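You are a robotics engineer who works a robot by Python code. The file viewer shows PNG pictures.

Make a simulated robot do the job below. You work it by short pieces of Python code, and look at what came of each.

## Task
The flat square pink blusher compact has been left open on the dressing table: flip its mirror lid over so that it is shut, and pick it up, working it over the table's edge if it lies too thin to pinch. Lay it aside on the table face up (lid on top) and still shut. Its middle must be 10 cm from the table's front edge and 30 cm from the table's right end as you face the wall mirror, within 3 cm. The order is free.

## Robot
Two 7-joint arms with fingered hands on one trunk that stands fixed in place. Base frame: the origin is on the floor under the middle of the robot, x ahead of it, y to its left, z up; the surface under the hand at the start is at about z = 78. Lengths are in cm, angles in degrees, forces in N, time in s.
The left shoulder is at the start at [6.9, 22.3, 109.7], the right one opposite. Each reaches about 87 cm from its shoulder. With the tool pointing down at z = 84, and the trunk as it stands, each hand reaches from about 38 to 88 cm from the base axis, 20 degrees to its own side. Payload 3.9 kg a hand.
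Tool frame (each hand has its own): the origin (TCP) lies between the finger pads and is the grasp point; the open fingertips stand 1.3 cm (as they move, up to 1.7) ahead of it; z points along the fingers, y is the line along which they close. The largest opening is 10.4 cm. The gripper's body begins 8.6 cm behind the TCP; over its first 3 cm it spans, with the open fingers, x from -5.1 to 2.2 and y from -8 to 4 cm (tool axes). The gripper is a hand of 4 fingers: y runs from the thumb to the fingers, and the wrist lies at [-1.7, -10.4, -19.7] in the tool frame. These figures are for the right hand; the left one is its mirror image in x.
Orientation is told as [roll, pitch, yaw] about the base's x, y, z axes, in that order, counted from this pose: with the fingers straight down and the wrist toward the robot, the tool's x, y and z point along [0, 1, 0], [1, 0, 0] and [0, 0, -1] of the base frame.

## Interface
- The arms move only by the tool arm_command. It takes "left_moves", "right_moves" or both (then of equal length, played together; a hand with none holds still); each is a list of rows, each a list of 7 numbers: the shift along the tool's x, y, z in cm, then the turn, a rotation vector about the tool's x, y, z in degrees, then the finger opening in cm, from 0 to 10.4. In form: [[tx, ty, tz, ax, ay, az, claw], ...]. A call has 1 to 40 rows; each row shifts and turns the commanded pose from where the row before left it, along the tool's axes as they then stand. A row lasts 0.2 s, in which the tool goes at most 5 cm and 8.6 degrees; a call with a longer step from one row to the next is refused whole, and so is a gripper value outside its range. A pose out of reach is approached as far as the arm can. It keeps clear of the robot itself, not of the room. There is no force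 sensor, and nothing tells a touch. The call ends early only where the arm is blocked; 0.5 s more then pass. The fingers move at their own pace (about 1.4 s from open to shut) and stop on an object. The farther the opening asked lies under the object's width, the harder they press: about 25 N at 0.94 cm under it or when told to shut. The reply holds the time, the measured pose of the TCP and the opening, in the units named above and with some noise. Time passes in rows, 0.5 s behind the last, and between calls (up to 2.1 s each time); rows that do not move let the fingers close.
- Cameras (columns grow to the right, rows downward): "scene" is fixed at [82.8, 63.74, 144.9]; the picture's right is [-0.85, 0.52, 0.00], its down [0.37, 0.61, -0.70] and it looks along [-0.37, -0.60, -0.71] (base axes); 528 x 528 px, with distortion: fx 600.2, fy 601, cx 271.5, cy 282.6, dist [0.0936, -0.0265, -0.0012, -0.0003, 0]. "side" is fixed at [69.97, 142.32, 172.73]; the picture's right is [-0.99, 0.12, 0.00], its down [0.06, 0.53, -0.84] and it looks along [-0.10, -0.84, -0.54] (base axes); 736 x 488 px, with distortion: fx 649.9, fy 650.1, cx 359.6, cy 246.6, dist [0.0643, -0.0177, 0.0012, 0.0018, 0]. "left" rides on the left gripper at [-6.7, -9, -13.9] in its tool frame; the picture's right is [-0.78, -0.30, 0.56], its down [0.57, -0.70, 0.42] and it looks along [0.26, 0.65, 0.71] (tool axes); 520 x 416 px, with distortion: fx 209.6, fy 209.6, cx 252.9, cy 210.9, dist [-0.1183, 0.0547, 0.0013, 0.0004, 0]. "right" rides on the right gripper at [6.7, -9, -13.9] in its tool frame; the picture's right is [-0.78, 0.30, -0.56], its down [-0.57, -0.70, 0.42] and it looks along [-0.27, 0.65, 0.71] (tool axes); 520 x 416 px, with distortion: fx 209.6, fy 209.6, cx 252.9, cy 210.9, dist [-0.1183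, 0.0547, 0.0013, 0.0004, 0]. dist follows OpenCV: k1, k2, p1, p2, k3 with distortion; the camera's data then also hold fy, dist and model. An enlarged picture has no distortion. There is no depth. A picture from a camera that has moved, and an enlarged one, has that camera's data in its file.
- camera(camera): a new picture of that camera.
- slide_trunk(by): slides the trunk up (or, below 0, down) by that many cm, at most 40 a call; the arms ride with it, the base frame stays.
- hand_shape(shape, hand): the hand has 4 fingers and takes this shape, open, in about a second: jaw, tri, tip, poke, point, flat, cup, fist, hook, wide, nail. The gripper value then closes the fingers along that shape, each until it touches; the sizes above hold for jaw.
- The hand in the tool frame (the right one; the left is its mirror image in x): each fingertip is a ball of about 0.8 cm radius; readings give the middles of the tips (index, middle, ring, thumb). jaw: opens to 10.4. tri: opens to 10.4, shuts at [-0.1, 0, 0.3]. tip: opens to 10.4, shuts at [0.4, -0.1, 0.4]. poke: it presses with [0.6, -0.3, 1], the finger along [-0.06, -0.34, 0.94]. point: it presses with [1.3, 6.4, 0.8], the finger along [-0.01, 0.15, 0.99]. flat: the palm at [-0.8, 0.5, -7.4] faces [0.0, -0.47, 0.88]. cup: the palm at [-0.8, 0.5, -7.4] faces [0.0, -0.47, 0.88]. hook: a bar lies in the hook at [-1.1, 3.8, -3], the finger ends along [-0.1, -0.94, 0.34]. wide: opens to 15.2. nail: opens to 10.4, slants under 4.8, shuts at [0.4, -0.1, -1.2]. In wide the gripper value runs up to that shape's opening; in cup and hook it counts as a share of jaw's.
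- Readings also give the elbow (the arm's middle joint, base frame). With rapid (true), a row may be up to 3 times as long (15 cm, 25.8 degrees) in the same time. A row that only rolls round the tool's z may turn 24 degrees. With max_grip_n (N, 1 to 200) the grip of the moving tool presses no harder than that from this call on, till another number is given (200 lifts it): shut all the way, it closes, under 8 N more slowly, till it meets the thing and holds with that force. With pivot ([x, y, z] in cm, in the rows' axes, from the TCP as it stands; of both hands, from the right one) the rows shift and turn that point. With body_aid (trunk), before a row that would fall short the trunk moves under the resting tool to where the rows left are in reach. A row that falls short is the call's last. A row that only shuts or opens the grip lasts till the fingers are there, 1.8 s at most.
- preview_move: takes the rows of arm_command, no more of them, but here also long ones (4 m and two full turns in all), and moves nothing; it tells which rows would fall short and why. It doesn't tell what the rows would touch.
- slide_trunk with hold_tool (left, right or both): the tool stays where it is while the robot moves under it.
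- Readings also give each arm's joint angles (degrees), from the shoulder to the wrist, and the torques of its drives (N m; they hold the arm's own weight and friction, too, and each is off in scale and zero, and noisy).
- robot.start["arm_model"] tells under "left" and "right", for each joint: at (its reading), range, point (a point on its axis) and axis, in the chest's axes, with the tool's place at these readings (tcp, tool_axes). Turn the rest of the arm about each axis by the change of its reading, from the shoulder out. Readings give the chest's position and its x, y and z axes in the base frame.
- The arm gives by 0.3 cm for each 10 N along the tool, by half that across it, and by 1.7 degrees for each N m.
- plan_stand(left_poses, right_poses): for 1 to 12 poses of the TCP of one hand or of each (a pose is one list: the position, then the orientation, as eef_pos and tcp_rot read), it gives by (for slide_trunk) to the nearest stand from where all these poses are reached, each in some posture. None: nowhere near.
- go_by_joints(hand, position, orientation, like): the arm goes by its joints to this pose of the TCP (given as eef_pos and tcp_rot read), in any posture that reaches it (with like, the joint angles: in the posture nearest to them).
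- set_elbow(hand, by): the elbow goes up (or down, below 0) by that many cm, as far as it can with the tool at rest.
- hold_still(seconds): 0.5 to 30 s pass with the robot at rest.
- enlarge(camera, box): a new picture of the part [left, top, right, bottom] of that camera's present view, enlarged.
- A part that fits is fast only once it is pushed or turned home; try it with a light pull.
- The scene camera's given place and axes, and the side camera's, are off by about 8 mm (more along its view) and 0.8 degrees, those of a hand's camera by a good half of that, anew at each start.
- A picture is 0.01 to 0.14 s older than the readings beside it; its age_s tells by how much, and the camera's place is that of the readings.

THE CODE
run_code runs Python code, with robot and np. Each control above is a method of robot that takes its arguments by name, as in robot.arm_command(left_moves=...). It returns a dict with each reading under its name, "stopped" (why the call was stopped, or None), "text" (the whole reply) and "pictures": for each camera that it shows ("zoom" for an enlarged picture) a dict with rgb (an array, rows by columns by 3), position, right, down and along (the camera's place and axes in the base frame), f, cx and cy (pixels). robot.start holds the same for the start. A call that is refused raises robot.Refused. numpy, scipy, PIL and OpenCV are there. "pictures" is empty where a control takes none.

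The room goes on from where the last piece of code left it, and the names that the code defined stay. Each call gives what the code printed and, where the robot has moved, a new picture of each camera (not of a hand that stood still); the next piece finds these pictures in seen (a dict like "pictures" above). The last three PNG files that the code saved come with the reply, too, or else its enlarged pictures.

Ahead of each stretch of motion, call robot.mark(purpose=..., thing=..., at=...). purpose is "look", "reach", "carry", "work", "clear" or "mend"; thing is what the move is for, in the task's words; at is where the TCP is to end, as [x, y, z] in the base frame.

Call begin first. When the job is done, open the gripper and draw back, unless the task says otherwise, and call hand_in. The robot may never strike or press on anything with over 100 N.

Request:
begin()

```text
The code runs in /workdir/runs/start0.
time: 0.0
left_eef_pos: [45.29, 40.31, 101.19]
left_tcp_rot: [-0.1, 0.0, 0.0]
left_width: 10.36
left_shape: jaw
left_fingertips: [[-1.16, 5.94, 0.31], [1.08, 5.99, 0.41], [3.49, 5.98, -0.04], [-0.03, -5.97, 0.1]]
left_joint angles: [-3.0, 64.5, 31.6, 133.1, 68.9, -95.1, 26.3]
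left_joint torques: [7.06, 12.15, 5.38, 1.44, -0.91, 0.88, 0.16]
left_elbow: [8.61, 49.13, 98.85]
right_eef_pos: [56.09, -1.04, 102.06]
right_tcp_rot: [0.0, -0.1, 0.0]
right_width: 10.38
right_shape: jaw
right_fingertips: [[1.2, 5.9, 0.37], [-1.06, 5.98, 0.4], [-3.53, 5.98, 0.0], [-0.01, -6.04, 0.14]]
right_joint angles: [83.7, 48.4, -53.6, 98.0, -117.5, 91.6, -118.0]
right_joint torques: [24.42, 4.12, 8.5, 0.02, 0.14, -0.33, 0.01]
right_elbow: [35.06, -34.36, 114.25]
trunk travel left (down, up): [-55.0, 39.0]
chest position: [0.01, -0.04, 109.64]
chest axes: [[1.0, 0.0, -0.0002], [0.0, 1.0, -0.0001], [0.0002, 0.0001, 1.0]]
at 0 s; pictures: scene, right, left, side
```

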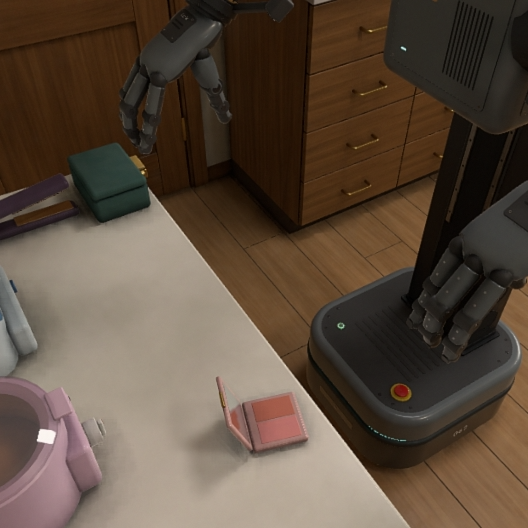

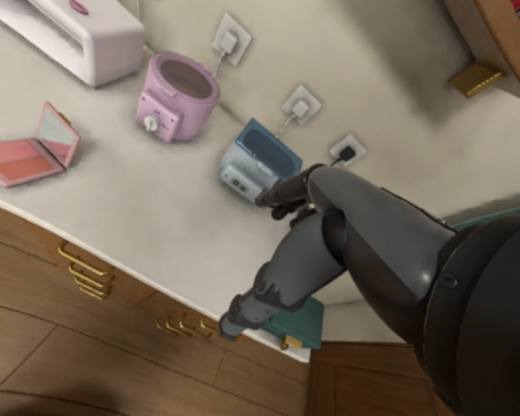

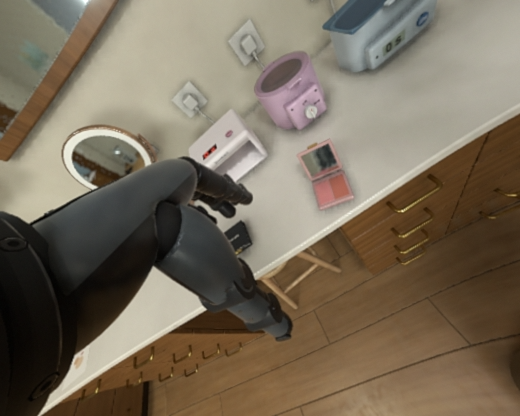

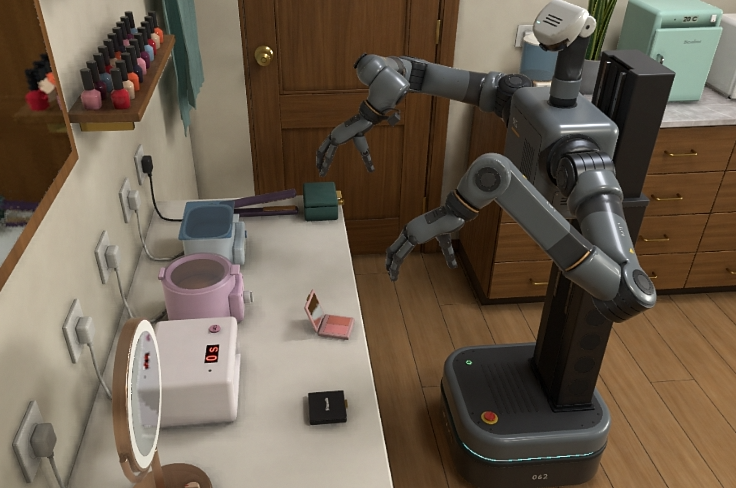

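```python
print(robot.start.keys())
for k,v in robot.start['pictures'].items():
    print(k,{a:b for a,b in v.items() if a!='rgb'})
print(robot.start['arm_model'])
from PIL import Image
z1=robot.enlarge(camera='scene',box=[200,360,320,480])
z2=robot.enlarge(camera='side',box=[285,275,370,360])
z3=robot.enlarge(camera='left',box=[280,130,370,220])
for n,z in (('z1',z1),('z2',z2),('z3',z3)):
    p=z['pictures']['zoom']; print({a:b for a,b in p.items() if a!='rgb'},p['rgb'].shape)
    Image.fromarray(p['rgb']).save(n+'.png')
```

```text
dict_keys(['stopped', 'text', 'time', 'left_eef_pos', 'left_tcp_rot', 'left_width', 'left_shape', 'left_fingertips', 'left_joint angles', 'left_joint torques', 'left_elbow', 'right_eef_pos', 'right_tcp_rot', 'right_width', 'right_shape', 'right_fingertips', 'right_joint angles', 'right_joint torques', 'right_elbow', 'trunk travel left (down, up)', 'chest position', 'chest axes', 'pictures', 'arm_model'])
scene {'position': array([ 82.8 ,  63.74, 144.9 ]), 'right': array([-0.8512,  0.5248,  0.    ]), 'down': array([ 0.3747,  0.6077, -0.7002]), 'along': array([-0.3675, -0.5961, -0.7139]), 'f': 600.2, 'cx': 271.5, 'cy': 282.6, 'fy': 601.0, 'dist': array([ 0.0936, -0.0265, -0.0012, -0.0003,  0.    ]), 'model': 'radial', 'age_s': 0.079}
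right {'position': array([ 47.01,   5.82, 115.98]), 'right': array([ 0.2964, -0.7763,  0.5564]), 'down': array([-0.7005, -0.5727, -0.4258]), 'along': array([ 0.6492, -0.2635, -0.7135]), 'f': 209.6, 'cx': 252.9, 'cy': 210.9, 'fy': 209.6, 'dist': array([-0.1183,  0.0547,  0.0013,  0.0004,  0.    ]), 'model': 'radial', 'age_s': 0.092}
left {'position': array([ 36.26,  33.57, 115.1 ]), 'right': array([-0.2984, -0.7748, -0.5573]), 'down': array([-0.7017,  0.574 , -0.422 ]), 'along': array([ 0.6469,  0.2652, -0.7149]), 'f': 209.6, 'cx': 252.9, 'cy': 210.9, 'fy': 209.6, 'dist': array([-0.1183,  0.0547,  0.0013,  0.0004,  0.    ]), 'model': 'radial', 'age_s': 0.066}
side {'position': array([ 69.97, 142.32, 172.73]), 'right': array([-0.9933,  0.1154,  0.    ]), 'down': array([ 0.062 ,  0.5333, -0.8437]), 'along': array([-0.0974, -0.838 , -0.5369]), 'f': 649.9, 'cx': 359.6, 'cy': 246.6, 'fy': 650.1, 'dist': array([ 0.0643, -0.0177,  0.0012,  0.0018,  0.    ]), 'model': 'radial', 'age_s': 0.095}
{'left': {'at': [-2.99, 64.47, 31.58, 133.12, 68.9, -95.06, 26.34], 'range': [[-66.0, 170.0], [-23.0, 147.0], [-147.0, 147.0], [2.0, 144.0], [-164.0, 164.0], [-115.0, 115.0], [-172.0, 172.0]], 'point': [[6.98, 15.34, 0.01], [6.88, 22.29, 0.01], [6.57, 30.12, -3.72], [8.45, 49.09, -11.14], [17.34, 46.71, -4.57], [34.81, 41.98, 11.15], [38.12, 41.98, 6.76]], 'axis': [[0.0, -0.9553, -0.2956], [0.9986, 0.0154, -0.0497], [0.0354, -0.9021, 0.43], [0.4905, -0.3592, -0.794], [-0.6597, 0.4422, -0.6076], [-0.3547, -0.896, -0.2671], [-0.6019, 0.0002, 0.7986]], 'slides': [False, False, False, False, False, False, False], 'tcp': [45.26, 40.3, -8.5], 'tool_axes': [[0.0003, 1.0, 0.0], [1.0, -0.0003, 0.0], [0.0, 0.0, -1.0]]}, 'right': {'at': [83.69, 48.4, -53.56, 97.97, -117.5, 91.65, -117.97], 'range': [[-66.0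, 170.0], [-23.0, 147.0], [-147.0, 147.0], [2.0, 144.0], [-164.0, 164.0], [-115.0, 115.0], [-172.0, 172.0]], 'point': [[6.98, -15.37, 0.01], [9.02, -21.78, 1.75], [16.4, -26.31, 2.3], [35.03, -34.46, 4.53], [41.64, -26.04, 8.18], [45.57, -2.69, 11.98], [48.88, -2.69, 7.59]], 'axis': [[0.0, -0.9554, 0.2954], [-0.1098, -0.2936, -0.9496], [0.8501, -0.5228, 0.0634], [-0.2177, -0.2392, 0.9463], [0.3571, 0.8828, 0.3053], [-0.7052, 0.4691, -0.5316], [0.602, 0.0001, -0.7985]], 'slides': [False, False, False, False, False, False, False], 'tcp': [56.02, -1.01, -7.67], 'tool_axes': [[0.0001, 1.0, 0.0002], [1.0, -0.0001, 0.0002], [0.0002, 0.0002, -1.0]]}}
{'position': array([ 82.8 ,  63.74, 144.9 ]), 'right': array([-0.8512,  0.5248,  0.    ]), 'down': array([ 0.3747,  0.6077, -0.7002]), 'along': array([-0.3675, -0.5961, -0.7139]), 'f': 2647.2, 'cx': 314.5, 'cy': -337.2, 'age_s': 0.079} (528, 528, 3)
{'position': array([ 69.97, 142.32, 172.73]), 'right': array([-0.9933,  0.1154,  0.    ]), 'down': array([ 0.062 ,  0.5333, -0.8437]), 'along': array([-0.0974, -0.838 , -0.5369]), 'f': 3731.0, 'cx': 552.1, 'cy': -162.7, 'age_s': 0.095} (486, 736, 3)
{'position': array([ 36.26,  33.57, 115.1 ]), 'right': array([-0.2984, -0.7748, -0.5573]), 'down': array([-0.7017,  0.574 , -0.422 ]), 'along': array([ 0.6469,  0.2652, -0.7149]), 'f': 927.6, 'cx': -71.9, 'cy': 375.9, 'age_s': 0.066} (417, 520, 3)
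at 0 s; pictures: z1.png, z2.png, z3.png
```

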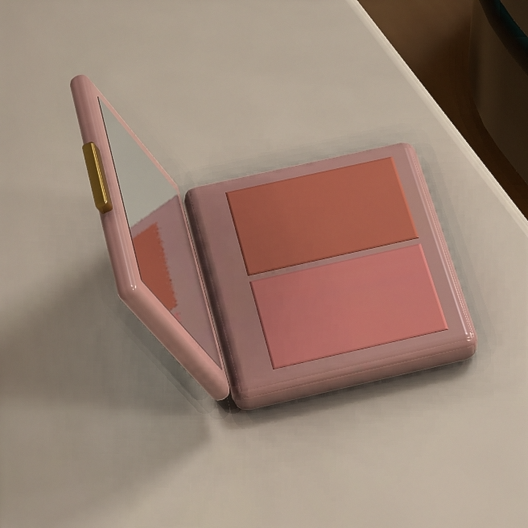

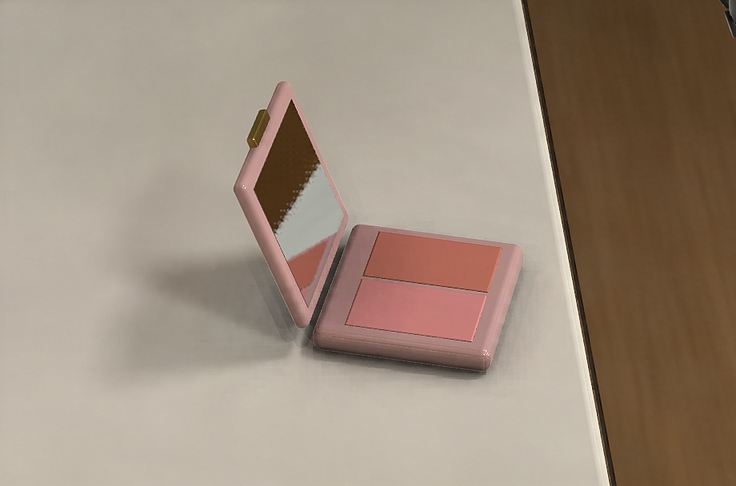

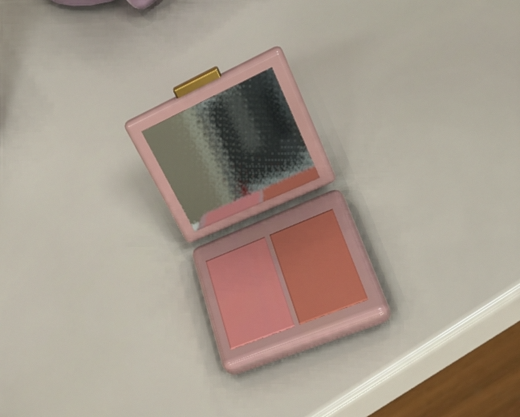

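```python
import cv2
def ray(p,uv):
    uv=np.array(uv,float)
    fy=p.get('fy',p['f'])
    if 'dist' in p and p['dist'] is not None:
        K=np.array([[p['f'],0,p['cx']],[0,fy,p['cy']],[0,0,1]])
        n=cv2.undistortPointsIter(uv.reshape(1,1,2),K,np.array(p['dist'],float),None,None,(3,100,1e-9)).ravel()
    else:
        n=np.array([(uv[0]-p['cx'])/p['f'],(uv[1]-p['cy'])/fy])
    d=n[0]*np.array(p['right'])+n[1]*np.array(p['down'])+np.array(p['along'])
    return np.array(p['position'],float),d/np.linalg.norm(d)
def onz(p,uv,z):
    o,d=ray(p,uv); return o+d*(z-o[2])/d[2]
def tri(obs):
    A=np.zeros((3,3));b=np.zeros(3);R=[ray(p,uv) for p,uv in obs]
    for o,d in R:
        M=np.eye(3)-np.outer(d,d);A+=M;b+=M@o
    x=np.linalg.solve(A,b)
    return x,[round(float(np.linalg.norm(np.cross(x-o,d))),2) for o,d in R]
def proj(p,X):
    v=np.array(X,float)-p['position'];c=np.array([v@p['right'],v@p['down'],v@p['along']])
    x,y=c[0]/c[2],c[1]/c[2]
    if 'dist' in p:
        k1,k2,p1,p2,k3=p['dist'];r2=x*x+y*y;s=1+k1*r2+k2*r2*r2
        x,y=x*s+2*p1*x*y+p2*(r2+2*x*x),y*s+p1*(r2+2*y*y)+2*p2*x*y
    return np.array([p['f']*x+p['cx'],p.get('fy',p['f'])*y+p['cy']])
np.set_printoptions(precision=2,suppress=True)
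Z1,Z2,Z3=[z['pictures']['zoom'] for z in (z1,z2,z3)]
pts={'hinge-y':[(227,193),(378,232),(333,209)],'front-y':[(391,157),(501,247),(367,300)],
'front+y':[(448,329),(474,341),(231,348)],'hinge+y':[(274,369),(346,326),(206,261)],
'mtop-y':[(98,97),(292,99),(273,68)]}
for k,v in pts.items():
    print(k,*tri(list(zip((Z1,Z2,Z3),v))))
def zoom(cam,box,name):
    p=robot.enlarge(camera=cam,box=box)['pictures']['zoom']
    Image.fromarray(p['rgb']).save(name+'.png'); return p
Z4=zoom('right',[0,95,110,195],'z4')
Z5=zoom('side',[150,150,370,296],'z5')
Z6=zoom('scene',[0,120,200,320],'z6')
```

```text
hinge-y [62.78 26.15 79.69] [0.17, 0.77, 0.64]
front-y [58.05 27.67 79.74] [0.1, 0.74, 0.67]
front+y [59.72 33.14 79.72] [0.11, 0.67, 0.57]
hinge+y [64.49 31.68 79.66] [0.13, 0.71, 0.61]
mtop-y [66.02 25.13 85.65] [0.13, 0.74, 0.64]
at 0 s; pictures: z4.png, z5.png, z6.png
```

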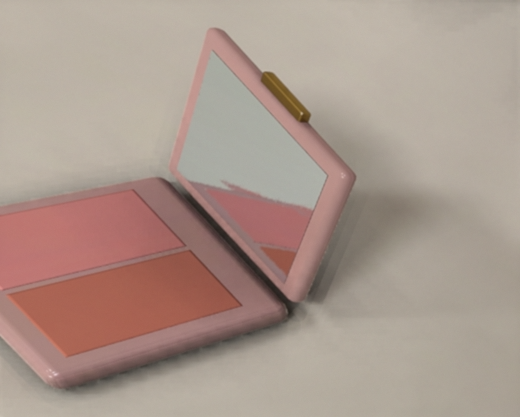

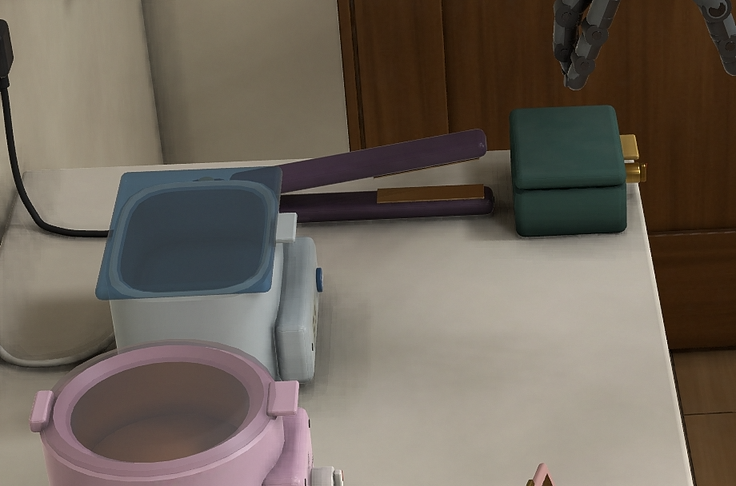

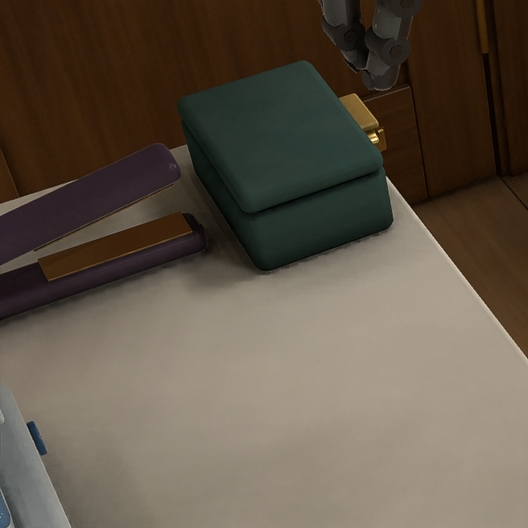

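```python
Z7=zoom('right',[250,280,350,380],'z7')
Z8=zoom('right',[110,30,230,150],'z8')
Z9=zoom('left',[240,30,360,150],'z9')
```

```text
at 0 s; pictures: z7.png, z8.png, z9.png
```

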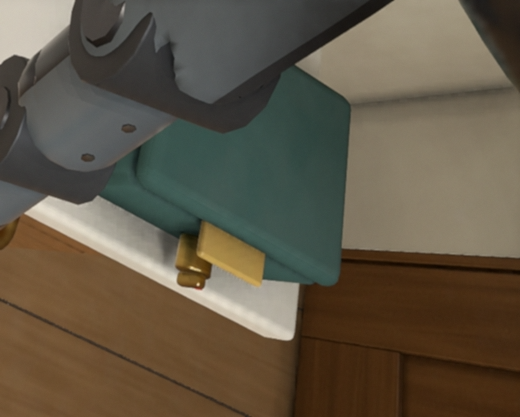

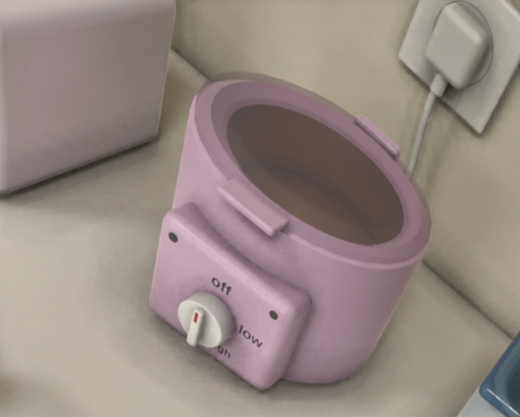

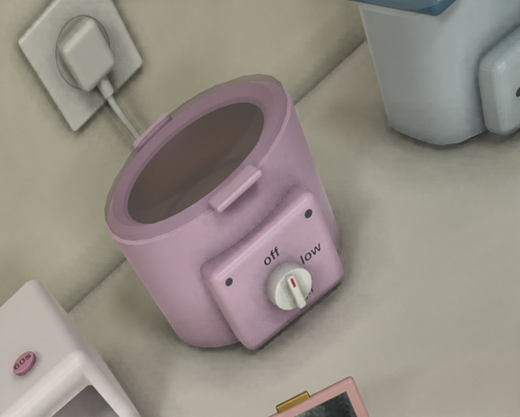

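```python
Z10=zoom('scene',[0,370,130,500],'z10')
Z11=zoom('side',[150,240,280,326],'z11')
Z12=zoom('side',[285,375,395,448],'z12')
```

```text
at 0 s; pictures: z10.png, z11.png, z12.png
```

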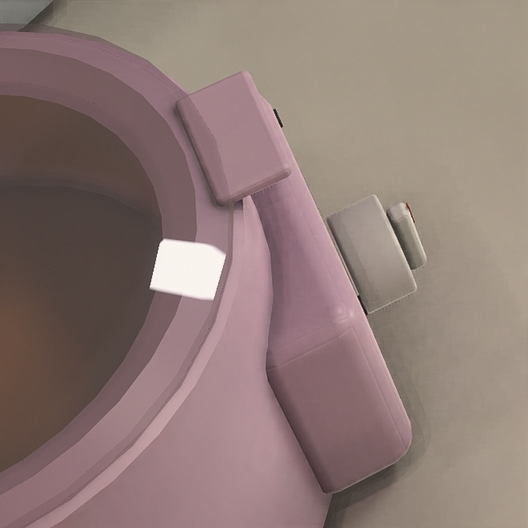

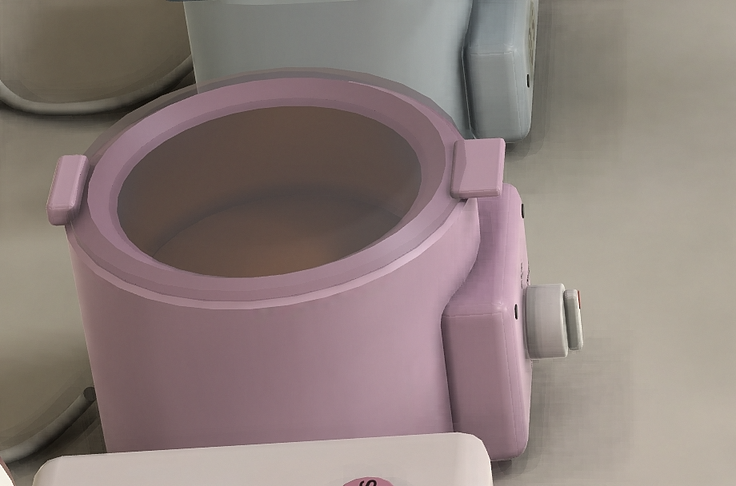

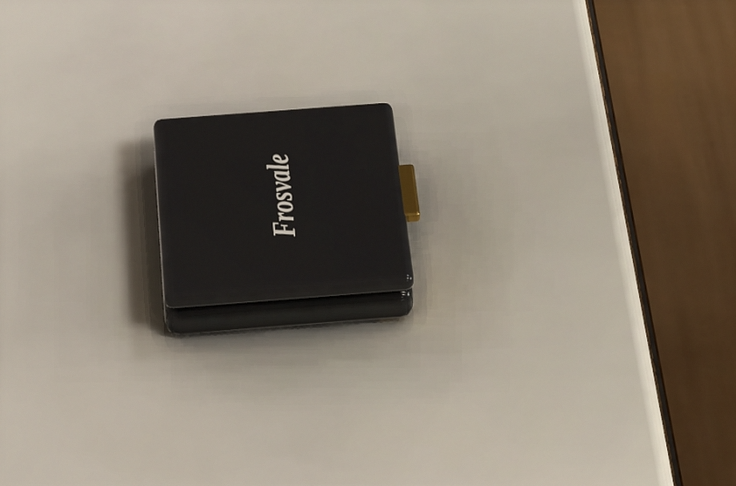

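```python
from scipy.spatial.transform import Rotation as Rot
R0=np.array([[0,1,0],[1,0,0],[0,0,-1]],float).T
def Rm(rpy): return Rot.from_euler('xyz',rpy,degrees=True).as_matrix()@R0
def tipsw(r,h): return np.array(r[h+'_eef_pos'])+np.array(r[h+'_fingertips'])@Rm(r[h+'_tcp_rot']).T
from PIL import ImageDraw
def mark_img(p,Xs,name,r=3):
    im=Image.fromarray(p['rgb']).copy();d=ImageDraw.Draw(im)
    for X in Xs:
        u=proj(p,X);d.ellipse([u[0]-r,u[1]-r,u[0]+r,u[1]+r],outline=(255,0,0))
    im.save(name+'.png')
S=robot.start
T=np.vstack([tipsw(S,'left'),tipsw(S,'right')]);print(T)
Z13=zoom('scene',[110,50,240,180],'z13');mark_img(Z13,T,'z13')
Z14=zoom('side',[300,115,400,181],'z14');mark_img(Z14,T,'z14')
Z15=zoom('side',[370,220,470,286],'z15');mark_img(Z15,T,'z15')
```

```text
[[ 51.23  39.15 100.88]
 [ 51.28  41.39 100.78]
 [ 51.27  43.8  101.22]
 [ 39.32  40.28 101.09]
 [ 61.99   0.16 101.7 ]
 [ 62.07  -2.1  101.67]
 [ 62.07  -4.57 102.07]
 [ 50.05  -1.05 101.91]]
at 0 s; pictures: z13.png, z14.png, z15.png
```

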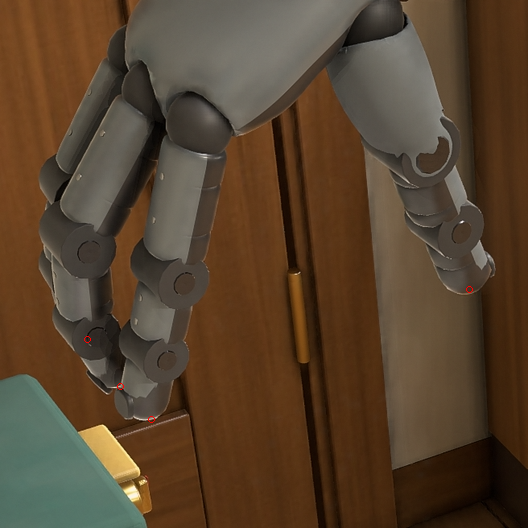

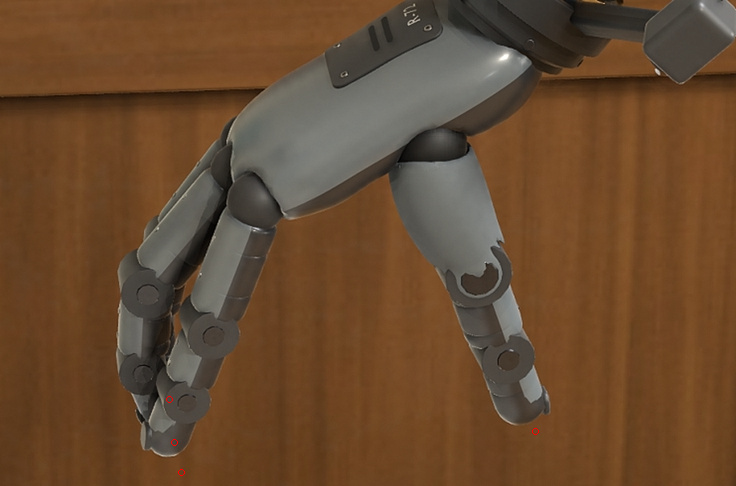

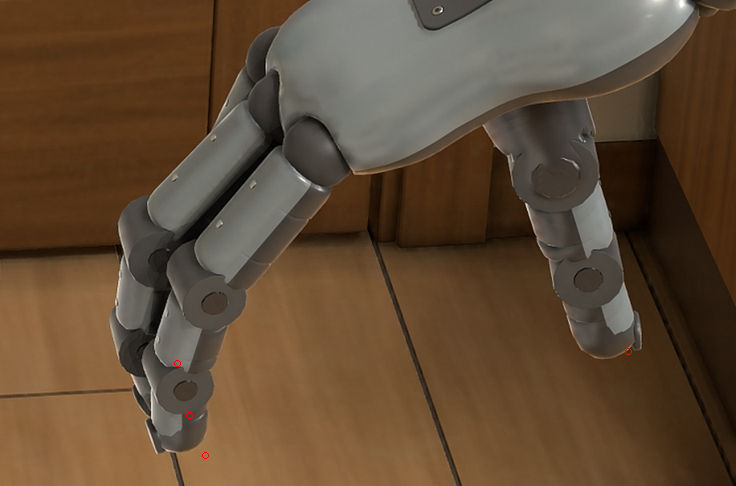

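```python
Z16=zoom('scene',[395,270,495,370],'z16');mark_img(Z16,T,'z16')
Z17=zoom('side',[290,165,370,218],'z17')
Z18=zoom('scene',[100,130,190,220],'z18')
```

```text
at 0 s; pictures: z16.png, z17.png, z18.png
```

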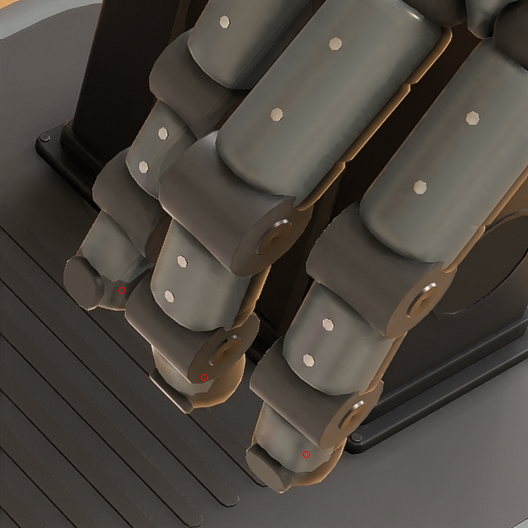

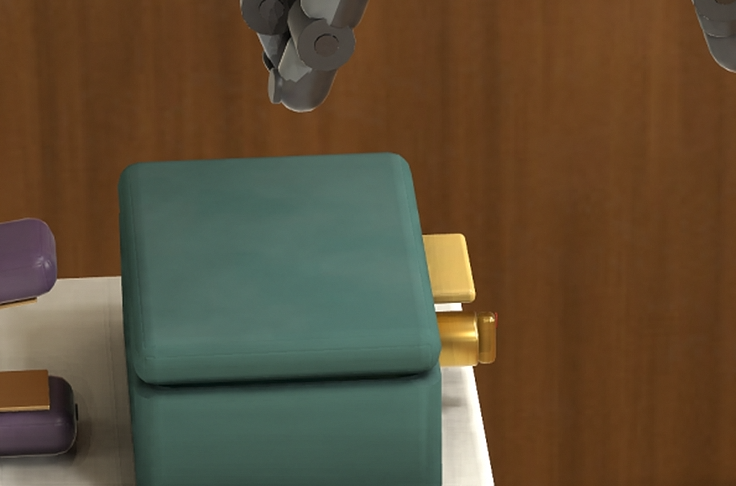

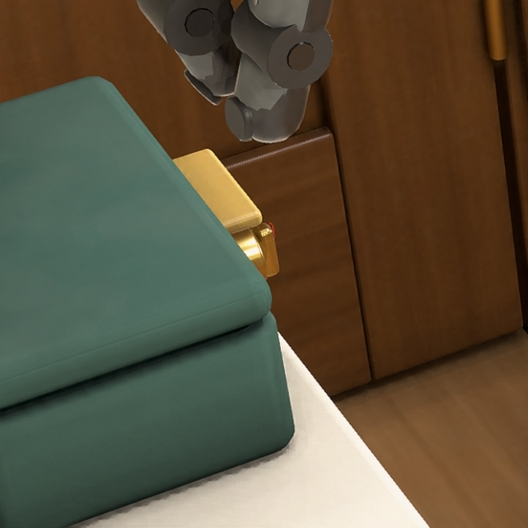

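```python
from scipy.optimize import least_squares
camof={}
for n,c in dict(Z1='scene',Z2='side',Z3='left',Z4='right',Z5='side',Z6='scene',Z7='right',Z8='right',Z9='left',Z10='scene',Z11='side',Z12='side',Z13='scene',Z14='side',Z15='side',Z16='scene',Z17='side',Z18='scene').items():
    globals()[n]['cam']=c
OB={
'h-y':[(Z1,(227,193)),(Z2,(378,232)),(Z3,(333,209)),(Z4,(241,307))],
'f-y':[(Z1,(391,157)),(Z2,(501,247)),(Z3,(367,300)),(Z4,(68,355))],
'f+y':[(Z1,(448,329)),(Z2,(474,341)),(Z3,(231,348))],
'h+y':[(Z1,(274,369)),(Z2,(346,326)),(Z3,(206,261)),(Z4,(133,190))],
'hc':[(Z1,(249,274)),(Z2,(363,276)),(Z3,(271,235)),(Z4,(191,251))],
'm-y':[(Z1,(98,97)),(Z2,(292,99)),(Z3,(273,68)),(Z4,(328,177))],
'm+y':[(Z2,(254,189)),(Z3,(142,131)),(Z4,(212,51))],
'mb-y':[(Z3,(319,175)),(Z4,(286,281))],
'dot+':[(Z8,(173,237)),(Z9,(229,282)),(Z10,(362,304)),(Z11,(516,312))],
'dot-':[(Z8,(273,315)),(Z9,(308,214)),(Z10,(279,118)),(Z11,(523,210))],
'red':[(Z8,(195,318)),(Z9,(293,283)),(Z10,(410,213)),(Z11,(580,298))],
'l-':[(Z17,(464,236)),(Z18,(210,150)),(Z7,(263,281))],
'l+':[(Z17,(473,294)),(Z18,(261,215)),(Z7,(198,250))],
'red2':[(Z17,(496,318)),(Z18,(272,227)),(Z7,(197,284))],
}
KN=[(Z13,(143,398),T[4]),(Z13,(464,272),T[7]),(Z14,(170,437),T[4]),(Z14,(519,401),T[7]),(Z15,(181,426),T[2]),(Z15,(604,330),T[3]),
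(Z16,(298,440),T[2]),(Z16,(199,362),T[1]),(Z16,(113,268),T[0])]
cams=['scene','side','left','right']
def adj(p,c):
    q=dict(p);R=Rot.from_rotvec(c[3:],degrees=True).as_matrix()
    q['position']=np.array(p['position'])+c[:3]
    for k in('right','down','along'): q[k]=R@np.array(p[k])
    return q
keys=list(OB)
def res(x):
    C=dict(zip(cams,x[:24].reshape(4,6)));P=dict(zip(keys,x[24:].reshape(-1,3)));r=[]
    for c in cams:
        s=(0.6,0.55) if c in('scene','side') else (0.3,0.3)
        r+=list(C[c][:3]/s[0])+list(C[c][3:]/s[1])
    for k in keys:
        for p,uv in OB[k]:
            r+=list((proj(adj(p,C[p['cam']]),P[k])-uv)/2.0)
    for p,uv,X in KN: r+=list((proj(adj(p,C[p['cam']]),X)-uv)/5.0)
    zz=[P[k][2] for k in keys[:5]]; r+=list((np.array(zz)-np.mean(zz))/0.02)
    r.append((P['dot+'][2]-P['dot-'][2])/0.03)
    return np.array(r)
x0=np.r_[np.zeros(24),np.concatenate([tri(OB[k])[0] for k in keys])]
sol=least_squares(res,x0,loss='soft_l1')
C=dict(zip(cams,sol.x[:24].reshape(4,6)));P=dict(zip(keys,sol.x[24:].reshape(-1,3)))
print(C);print(P);print(np.abs(res(sol.x)).max(),np.sqrt(np.mean(res(sol.x)**2)))
cov=np.linalg.inv(sol.jac.T@sol.jac);print(np.sqrt(np.diag(cov))[24:30])
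A=lambda p,c=None: adj(p,C[c or p['cam']])
for zt in (78,78.5):
  print('z',zt)
  for p,uv in [(Z2,(521,0)),(Z2,(600,486)),(Z12,(586,0)),(Z12,(667,486)),(Z17,(472,367)),(Z17,(494,486)),(Z1,(357,0)),(Z1,(528,217)),(Z18,(280,335)),(Z18,(424,528)),(Z7,(296,330)),(Z7,(299,285)),(Z17,(60,278)),(Z17,(120,276)),(Z5,(30,169)),(Z6,(0,195)),(Z6,(185,145))]:
    print(p['cam'],uv,onz(A(p),uv,zt))
```

```text
{'scene': array([-0.14, -0.23, -0.08,  0.54, -0.07,  0.01]), 'side': array([-0.2 ,  0.3 , -0.31,  0.29,  0.67,  0.26]), 'left': array([-0.  ,  0.1 ,  0.08,  0.04, -0.09,  0.03]), 'right': array([-0.21,  0.12,  0.48,  0.32,  0.08, -0.15])}
{'h-y': array([62.55, 26.54, 79.19]), 'f-y': array([57.86, 28.  , 79.19]), 'f+y': array([59.52, 33.52, 79.19]), 'h+y': array([64.28, 32.08, 79.19]), 'hc': array([63.38, 29.17, 79.19]), 'm-y': array([65.83, 25.51, 85.19]), 'm+y': array([67.53, 31.05, 85.25]), 'mb-y': array([64.02, 26.08, 79.92]), 'dot+': array([81.83, 25.43, 85.59]), 'dot-': array([81.81, 18.65, 85.59]), 'red': array([79.64, 22.03, 83.47]), 'l-': array([ 55.58, -25.46,  83.58]), 'l+': array([ 55.58, -21.63,  83.52]), 'red2': array([ 54.72, -23.47,  81.64])}
1.6020177724432219 0.40102844783388886
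[0.12 0.16 0.2  0.12 0.15 0.2 ]
z 78
side (521, 0) [55.12  9.51 78.  ]
side (600, 486) [55.45 40.69 78.  ]
side (586, 0) [55.06 45.16 78.  ]
side (667, 486) [55.26 63.9  78.  ]
side (472, 367) [ 55.18 -26.85  78.  ]
side (494, 486) [ 55.16 -19.12  78.  ]
scene (357, 0) [55.18 21.94 78.  ]
scene (528, 217) [55.11 31.18 78.  ]
scene (280, 335) [ 55.16 -23.2   78.  ]
scene (424, 528) [ 55.29 -12.55  78.  ]
right (296, 330) [ 55.8 -33.8  78. ]
right (299, 285) [ 57.92 -33.71  78.  ]
side (60, 278) [ 68.33 -34.15  78.  ]
side (120, 276) [ 66.33 -34.12  78.  ]
side (30, 169) [109.33 -34.29  78.  ]
scene (0, 195) [ 78.19 -34.9   78.  ]
scene (185, 145) [ 65.7  -33.91  78.  ]
z 78.5
side (521, 0) [55.2  10.21 78.5 ]
side (600, 486) [55.53 41.23 78.5 ]
side (586, 0) [55.14 45.68 78.5 ]
side (667, 486) [55.33 64.32 78.5 ]
side (472, 367) [ 55.26 -25.95  78.5 ]
side (494, 486) [ 55.24 -18.26  78.5 ]
scene (357, 0) [55.38 22.26 78.5 ]
scene (528, 217) [55.31 31.42 78.5 ]
scene (280, 335) [ 55.36 -22.55  78.5 ]
scene (424, 528) [ 55.5  -11.98  78.5 ]
right (296, 330) [ 55.68 -33.29  78.5 ]
right (299, 285) [ 57.77 -33.19  78.5 ]
side (60, 278) [ 68.33 -33.21  78.5 ]
side (120, 276) [ 66.35 -33.18  78.5 ]
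side (30, 169) [109.12 -33.36  78.5 ]
scene (0, 195) [ 78.22 -34.16  78.5 ]
scene (185, 145) [ 65.83 -33.18  78.5 ]
at 0 s; pictures: none, as the robot has not moved
```

```python
pc=np.mean([P[k] for k in keys[:4]],0)
u=(P['h-y']+P['h+y']-P['f-y']-P['f+y']);u[2]=0;u/=np.linalg.norm(u)
v_=(P['h+y']+P['f+y']-P['h-y']-P['f-y']);v_[2]=0;v_/=np.linalg.norm(v_)
print(np.degrees(np.arctan2(u[1],u[0])),np.degrees(np.arctan2(v_[1],v_[0])),pc)
yaw=np.radians(-17.0);u=np.array([np.cos(yaw),np.sin(yaw),0]);v=np.array([-np.sin(yaw),np.cos(yaw),0]);ez=np.array([0,0,1.])
loc=lambda X: np.array([(X-pc)@u,(X-pc)@v,X[2]])
for k in keys[:8]: print(k,loc(P[k]))
def boxlines(c,ax,h):
    L=[]
    for i in range(3):
        j,k=[a for a in range(3) if a!=i]
        for s in(-1,1):
            for t in(-1,1):
                m=c+ax[j]*h[j]*s+ax[k]*h[k]*t;L.append((m-ax[i]*h[i],m+ax[i]*h[i]))
    return L
def draw(p,L,name,sc=2):
    im=Image.fromarray(p['rgb']).resize((p['rgb'].shape[1]*sc,p['rgb'].shape[0]*sc),Image.BICUBIC);d=ImageDraw.Draw(im)
    for a,b in L: d.line([tuple((proj(p,a)+.5)*sc),tuple((proj(p,b)+.5)*sc)],fill=(0,255,0))
    im.save(name+'.png')
def model(cu=0.2,hu=3.4,hv=3.5,top=79.15,bot=78.0,ang=110,lt=0.6,gap=0.05):
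    c=pc+u*cu;c[2]=(top+bot)/2
    L=boxlines(c,[u,v,ez],[hu,hv,(top-bot)/2])
    hg=pc+u*(cu+hu);hg[2]=top
    a=np.radians(ang);dl=-u*np.cos(a)+ez*np.sin(a);nl=u*np.sin(a)+ez*np.cos(a)
    L+=boxlines(hg+dl*hu+nl*(gap+lt/2),[dl,v,nl],[hu,hv,lt/2])
    return L
L=model()
draw(A(Z1),L,'a1');draw(A(Z2),L,'a2');draw(A(Z4),L,'a3')
```

```text
-17.122731678933633 73.00182930477011 [61.05 30.04 79.19]
h-y [ 2.46 -2.91 79.19]
f-y [-2.46 -2.88 79.19]
f+y [-2.49  2.89 79.19]
h+y [ 2.49  2.9  79.19]
hc [ 2.48 -0.15 79.19]
m-y [ 5.89 -2.94 85.19]
m+y [ 5.9   2.87 85.25]
mb-y [ 3.99 -2.92 79.92]
at 0 s; pictures: a1.png, a2.png, a3.png
```

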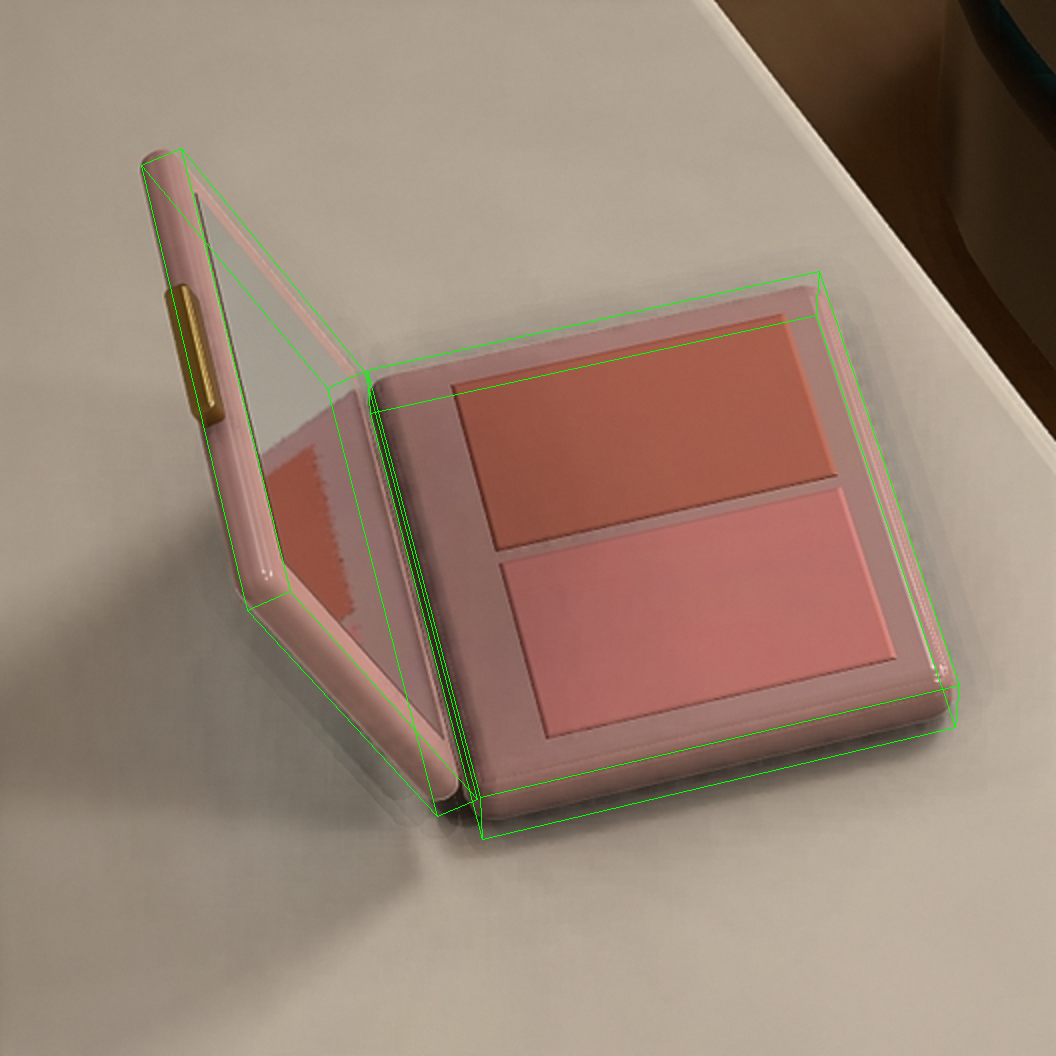

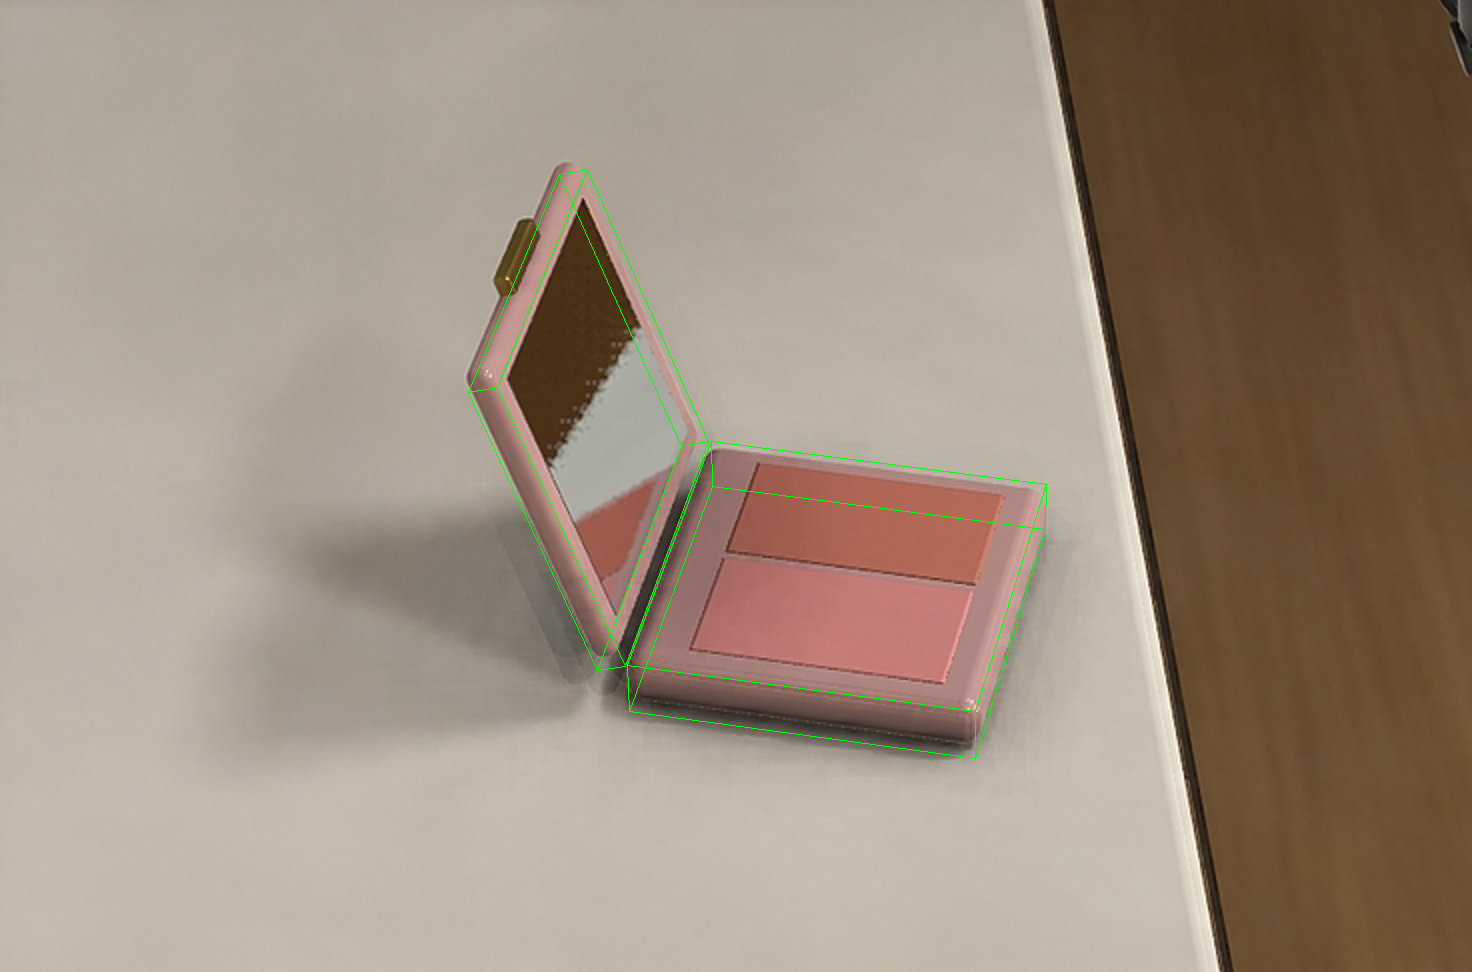

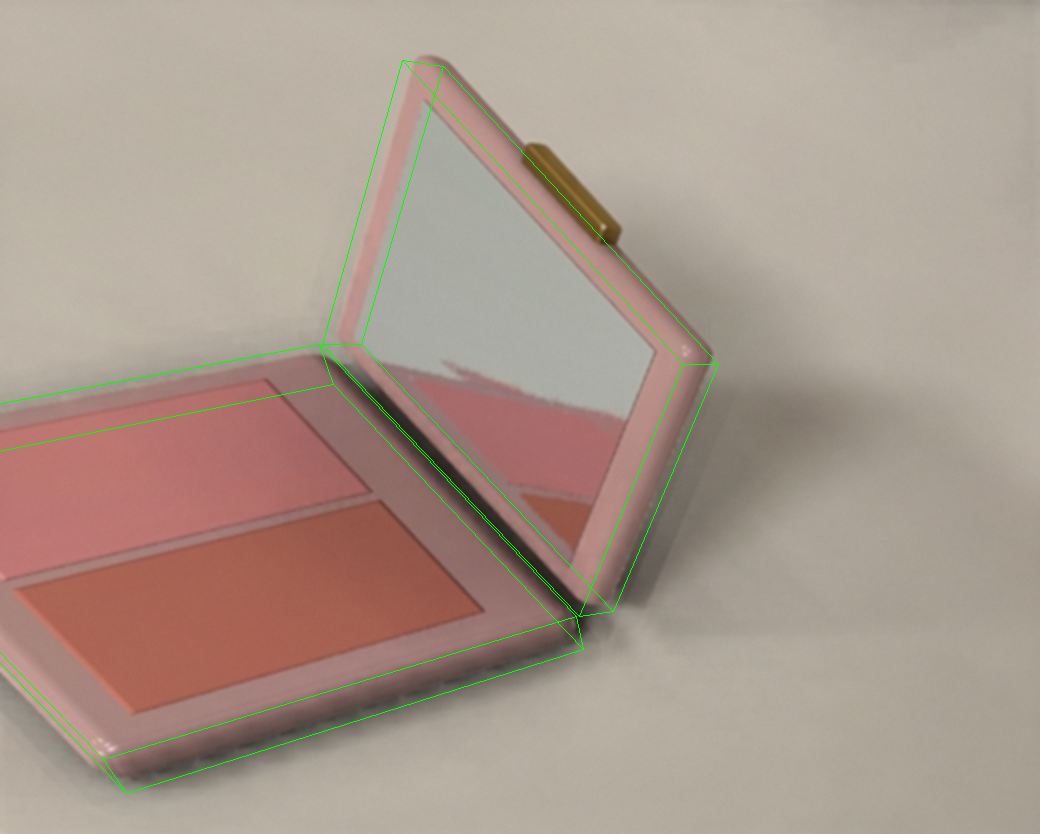

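```python
from scipy.spatial.transform import Slerp
cmd={'left':[np.array([45.27,40.3,101.17]),Rm([0,0,0])],'right':[np.array([56.05,-1.03,102.02]),Rm([0,0,0])]}
def rows_for(h,poses):
    p,R=cmd[h];rows=[]
    for q,Q,w in poses:
        t=R.T@(np.array(q)-p);rv=Rot.from_matrix(R.T@Q).as_rotvec(degrees=True)
        rows.append([float(a) for a in (*t,*rv,w)]);p,R=np.array(q,float),Q
    return rows
def bez(Pts,s):
    Pts=[np.array(p,float) for p in Pts]
    while len(Pts)>1: Pts=[a*(1-s)+b*s for a,b in zip(Pts[:-1],Pts[1:])]
    return Pts[0]
ease=lambda t: t*t*(3-2*t)
def path(Pts,Ra,Rb,wa,wb,n,rfrac=0.85):
    ss=np.linspace(0,1,400);X=np.array([bez(Pts,s) for s in ss]);d=np.r_[0,np.cumsum(np.linalg.norm(np.diff(X,axis=0),axis=1))]
    sl=Slerp([0,1],Rot.from_matrix([Ra,Rb]));out=[]
    for i in range(1,n+1):
        e=ease(i/n);s=np.interp(e*d[-1],d,ss);k=ease(min(1,i/n/rfrac))
        out.append((bez(Pts,s),sl(k).as_matrix(),wb if wa is None else wa+(wb-wa)*k))
    return out
def show(r,h='left'):
    print('stopped',r['stopped'],'t',r['time'],h,r[h+'_eef_pos'],r[h+'_tcp_rot'],'w',r[h+'_width'],'cmd',cmd[h][0])
    print(' tips(u,v,z)',np.array([loc(t) for t in tipsw(r,h)]).round(2).tolist(),'\n tool',r[h+'_fingertips'],'\n q',r[h+'_joint angles'],'tq',r[h+'_joint torques'],'chest',r['chest position'])
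def go(left=None,right=None,**kw):
    a={}
    if left: a['left_moves']=rows_for('left',left)
    if right: a['right_moves']=rows_for('right',right)
    r=robot.arm_command(**a,**kw)
    for h,ps in(('left',left),('right',right)):
        if ps: cmd[h]=[np.array(ps[-1][0],float),ps[-1][1]];show(r,h)
    return r
W=lambda a,b,z: np.array([pc[0],pc[1],0])+u*a+v*b+ez*z
RG=Rm([0,0,-17])
pre=W(8.5-5.3,-0.5,84.9)
ap=path([cmd['left'][0],[58,32,99],W(4.2,-0.5,96),pre],cmd['left'][1],RG,None,9.0,13)
for q,Q,w in ap: print(loc(q+Q@[0,5.3,0.5]),q)
print(robot.preview_move(left_moves=rows_for('left',ap))['text'])
for n,(a,b) in dict(dip=((168,359),(187,403)),pip=((183,283),(213,335)),mcp=((196,120),(255,200)),tip=((461,232),(509,359)),tmp=((431,160),(478,277))).items():
    X,e=tri([(A(Z13),a),(A(Z14),b)]);print(n,R0.T@(X-S['right_eef_pos']),e)
sp=A(S['pictures']['scene'],'scene');print(onz(sp,(300,228),0),onz(sp,(232,175),0),onz(sp,(170,192),0))
print(robot.plan_stand(left_poses=[[*W(0.2,0,79.6),0,0,73]]));print(robot.plan_stand(left_poses=[[*W(0.2,0,79.6),0,0,-107]]))
print(robot.plan_stand(left_poses=[[65.2,-6,79.6,0,0,-17]]))
```

```text
[-12.52   6.57 100.6 ] [ 45.7   40.02 101.1 ]
[-11.1    6.08 100.38] [ 46.92  39.23 100.88]
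[ -8.95   5.34 100.02] [ 48.76  38.05 100.52]
[-6.24  4.42 99.49] [51.1  36.56 99.99]
[-3.16  3.4  98.75] [53.77 34.88 99.25]
[ 0.1   2.35 97.69] [56.61 33.14 98.19]
[ 3.26  1.35 96.15] [59.38 31.46 96.65]
[ 5.92  0.51 93.99] [61.72 30.06 94.49]
[ 7.66 -0.06 91.29] [63.25 29.15 91.79]
[ 8.42 -0.37 88.59] [63.91 28.73 89.09]
[ 8.59 -0.48 86.38] [64.06 28.61 86.88]
[ 8.54 -0.5  84.92] [64.01 28.61 85.42]
[ 8.5 -0.5 84.4] [63.97 28.62 84.9 ]
every row is in reach
left fingertips at the last pose, as now bent (base frame): [[69.3, 25.8, 84.6], [70.0, 27.9, 84.5], [70.7, 30.2, 84.9], [58.2, 30.4, 84.8]]
dip [ 2.35  5.31 -1.47] [0.01, 0.01]
pip [ 2.27  4.44 -3.79] [0.03, 0.03]
mcp [ 1.2   2.94 -8.03] [0.02, 0.02]
tip [ 1.24 -5.39 -2.03] [0.04, 0.04]
tmp [ 1.84 -4.21 -5.21] [0.11, 0.11]
[-14.59 -73.27   0.  ] [  -9.06 -114.56    0.  ] [  16.97 -117.31    0.  ]
{'stopped': None, 'text': 'by: 0.0', 'by': 0.0, 'pictures': {}}
{'stopped': None, 'text': 'by: None', 'by': None, 'pictures': {}}
{'stopped': None, 'text': 'by: 0.0', 'by': 0.0, 'pictures': {}}
at 0 s; pictures: scene, side
```

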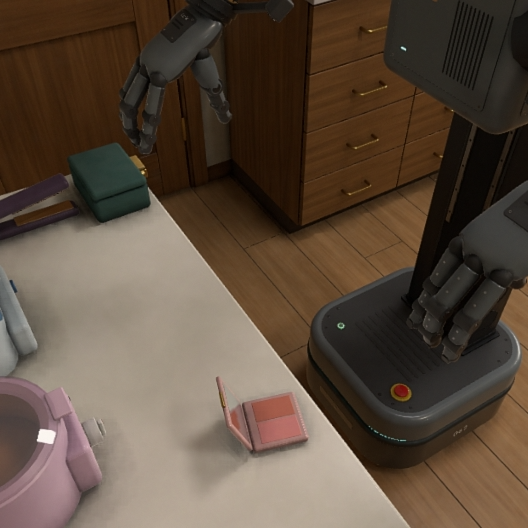

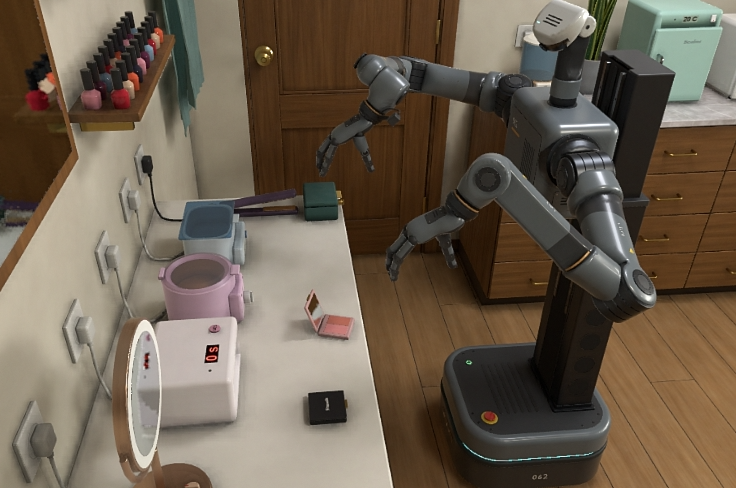

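```python
pre=W(8.8-5.3,-0.5,84.9)
ap=path([cmd['left'][0],[58,32,99],W(4.5,-0.5,96),pre],cmd['left'][1],RG,None,9.0,13)
robot.mark(purpose='reach',thing='mirror lid of the pink blusher compact',at=[float(a) for a in pre])
r=go(left=ap)
Y1=zoom('scene',[180,330,330,480],'y1');Y2=zoom('side',[260,255,390,341],'y2')
```

```text
stopped None t 3.1 left [64.25, 28.6, 84.98] [0.1, 0.2, -16.8] w 9.12 cmd [64.26 28.53 84.9 ]
 tips(u,v,z) [[8.83, -1.62, 84.51], [8.76, 0.7, 84.48], [8.75, 3.01, 84.99], [-1.9, -0.46, 84.69]] 
 tool [[-1.2, 5.35, 0.45], [1.12, 5.29, 0.48], [3.43, 5.29, -0.02], [0.0, -5.37, 0.31]] 
 q [30.3, 55.9, -24.3, 101.9, 53.8, -67.6, 17.3] tq [15.46, 10.36, 7.32, 4.02, -0.9, 0.79, 0.16] chest [-0.0, -0.04, 109.64]
at 3 s; pictures: scene, left, side, y1.png, y2.png
```

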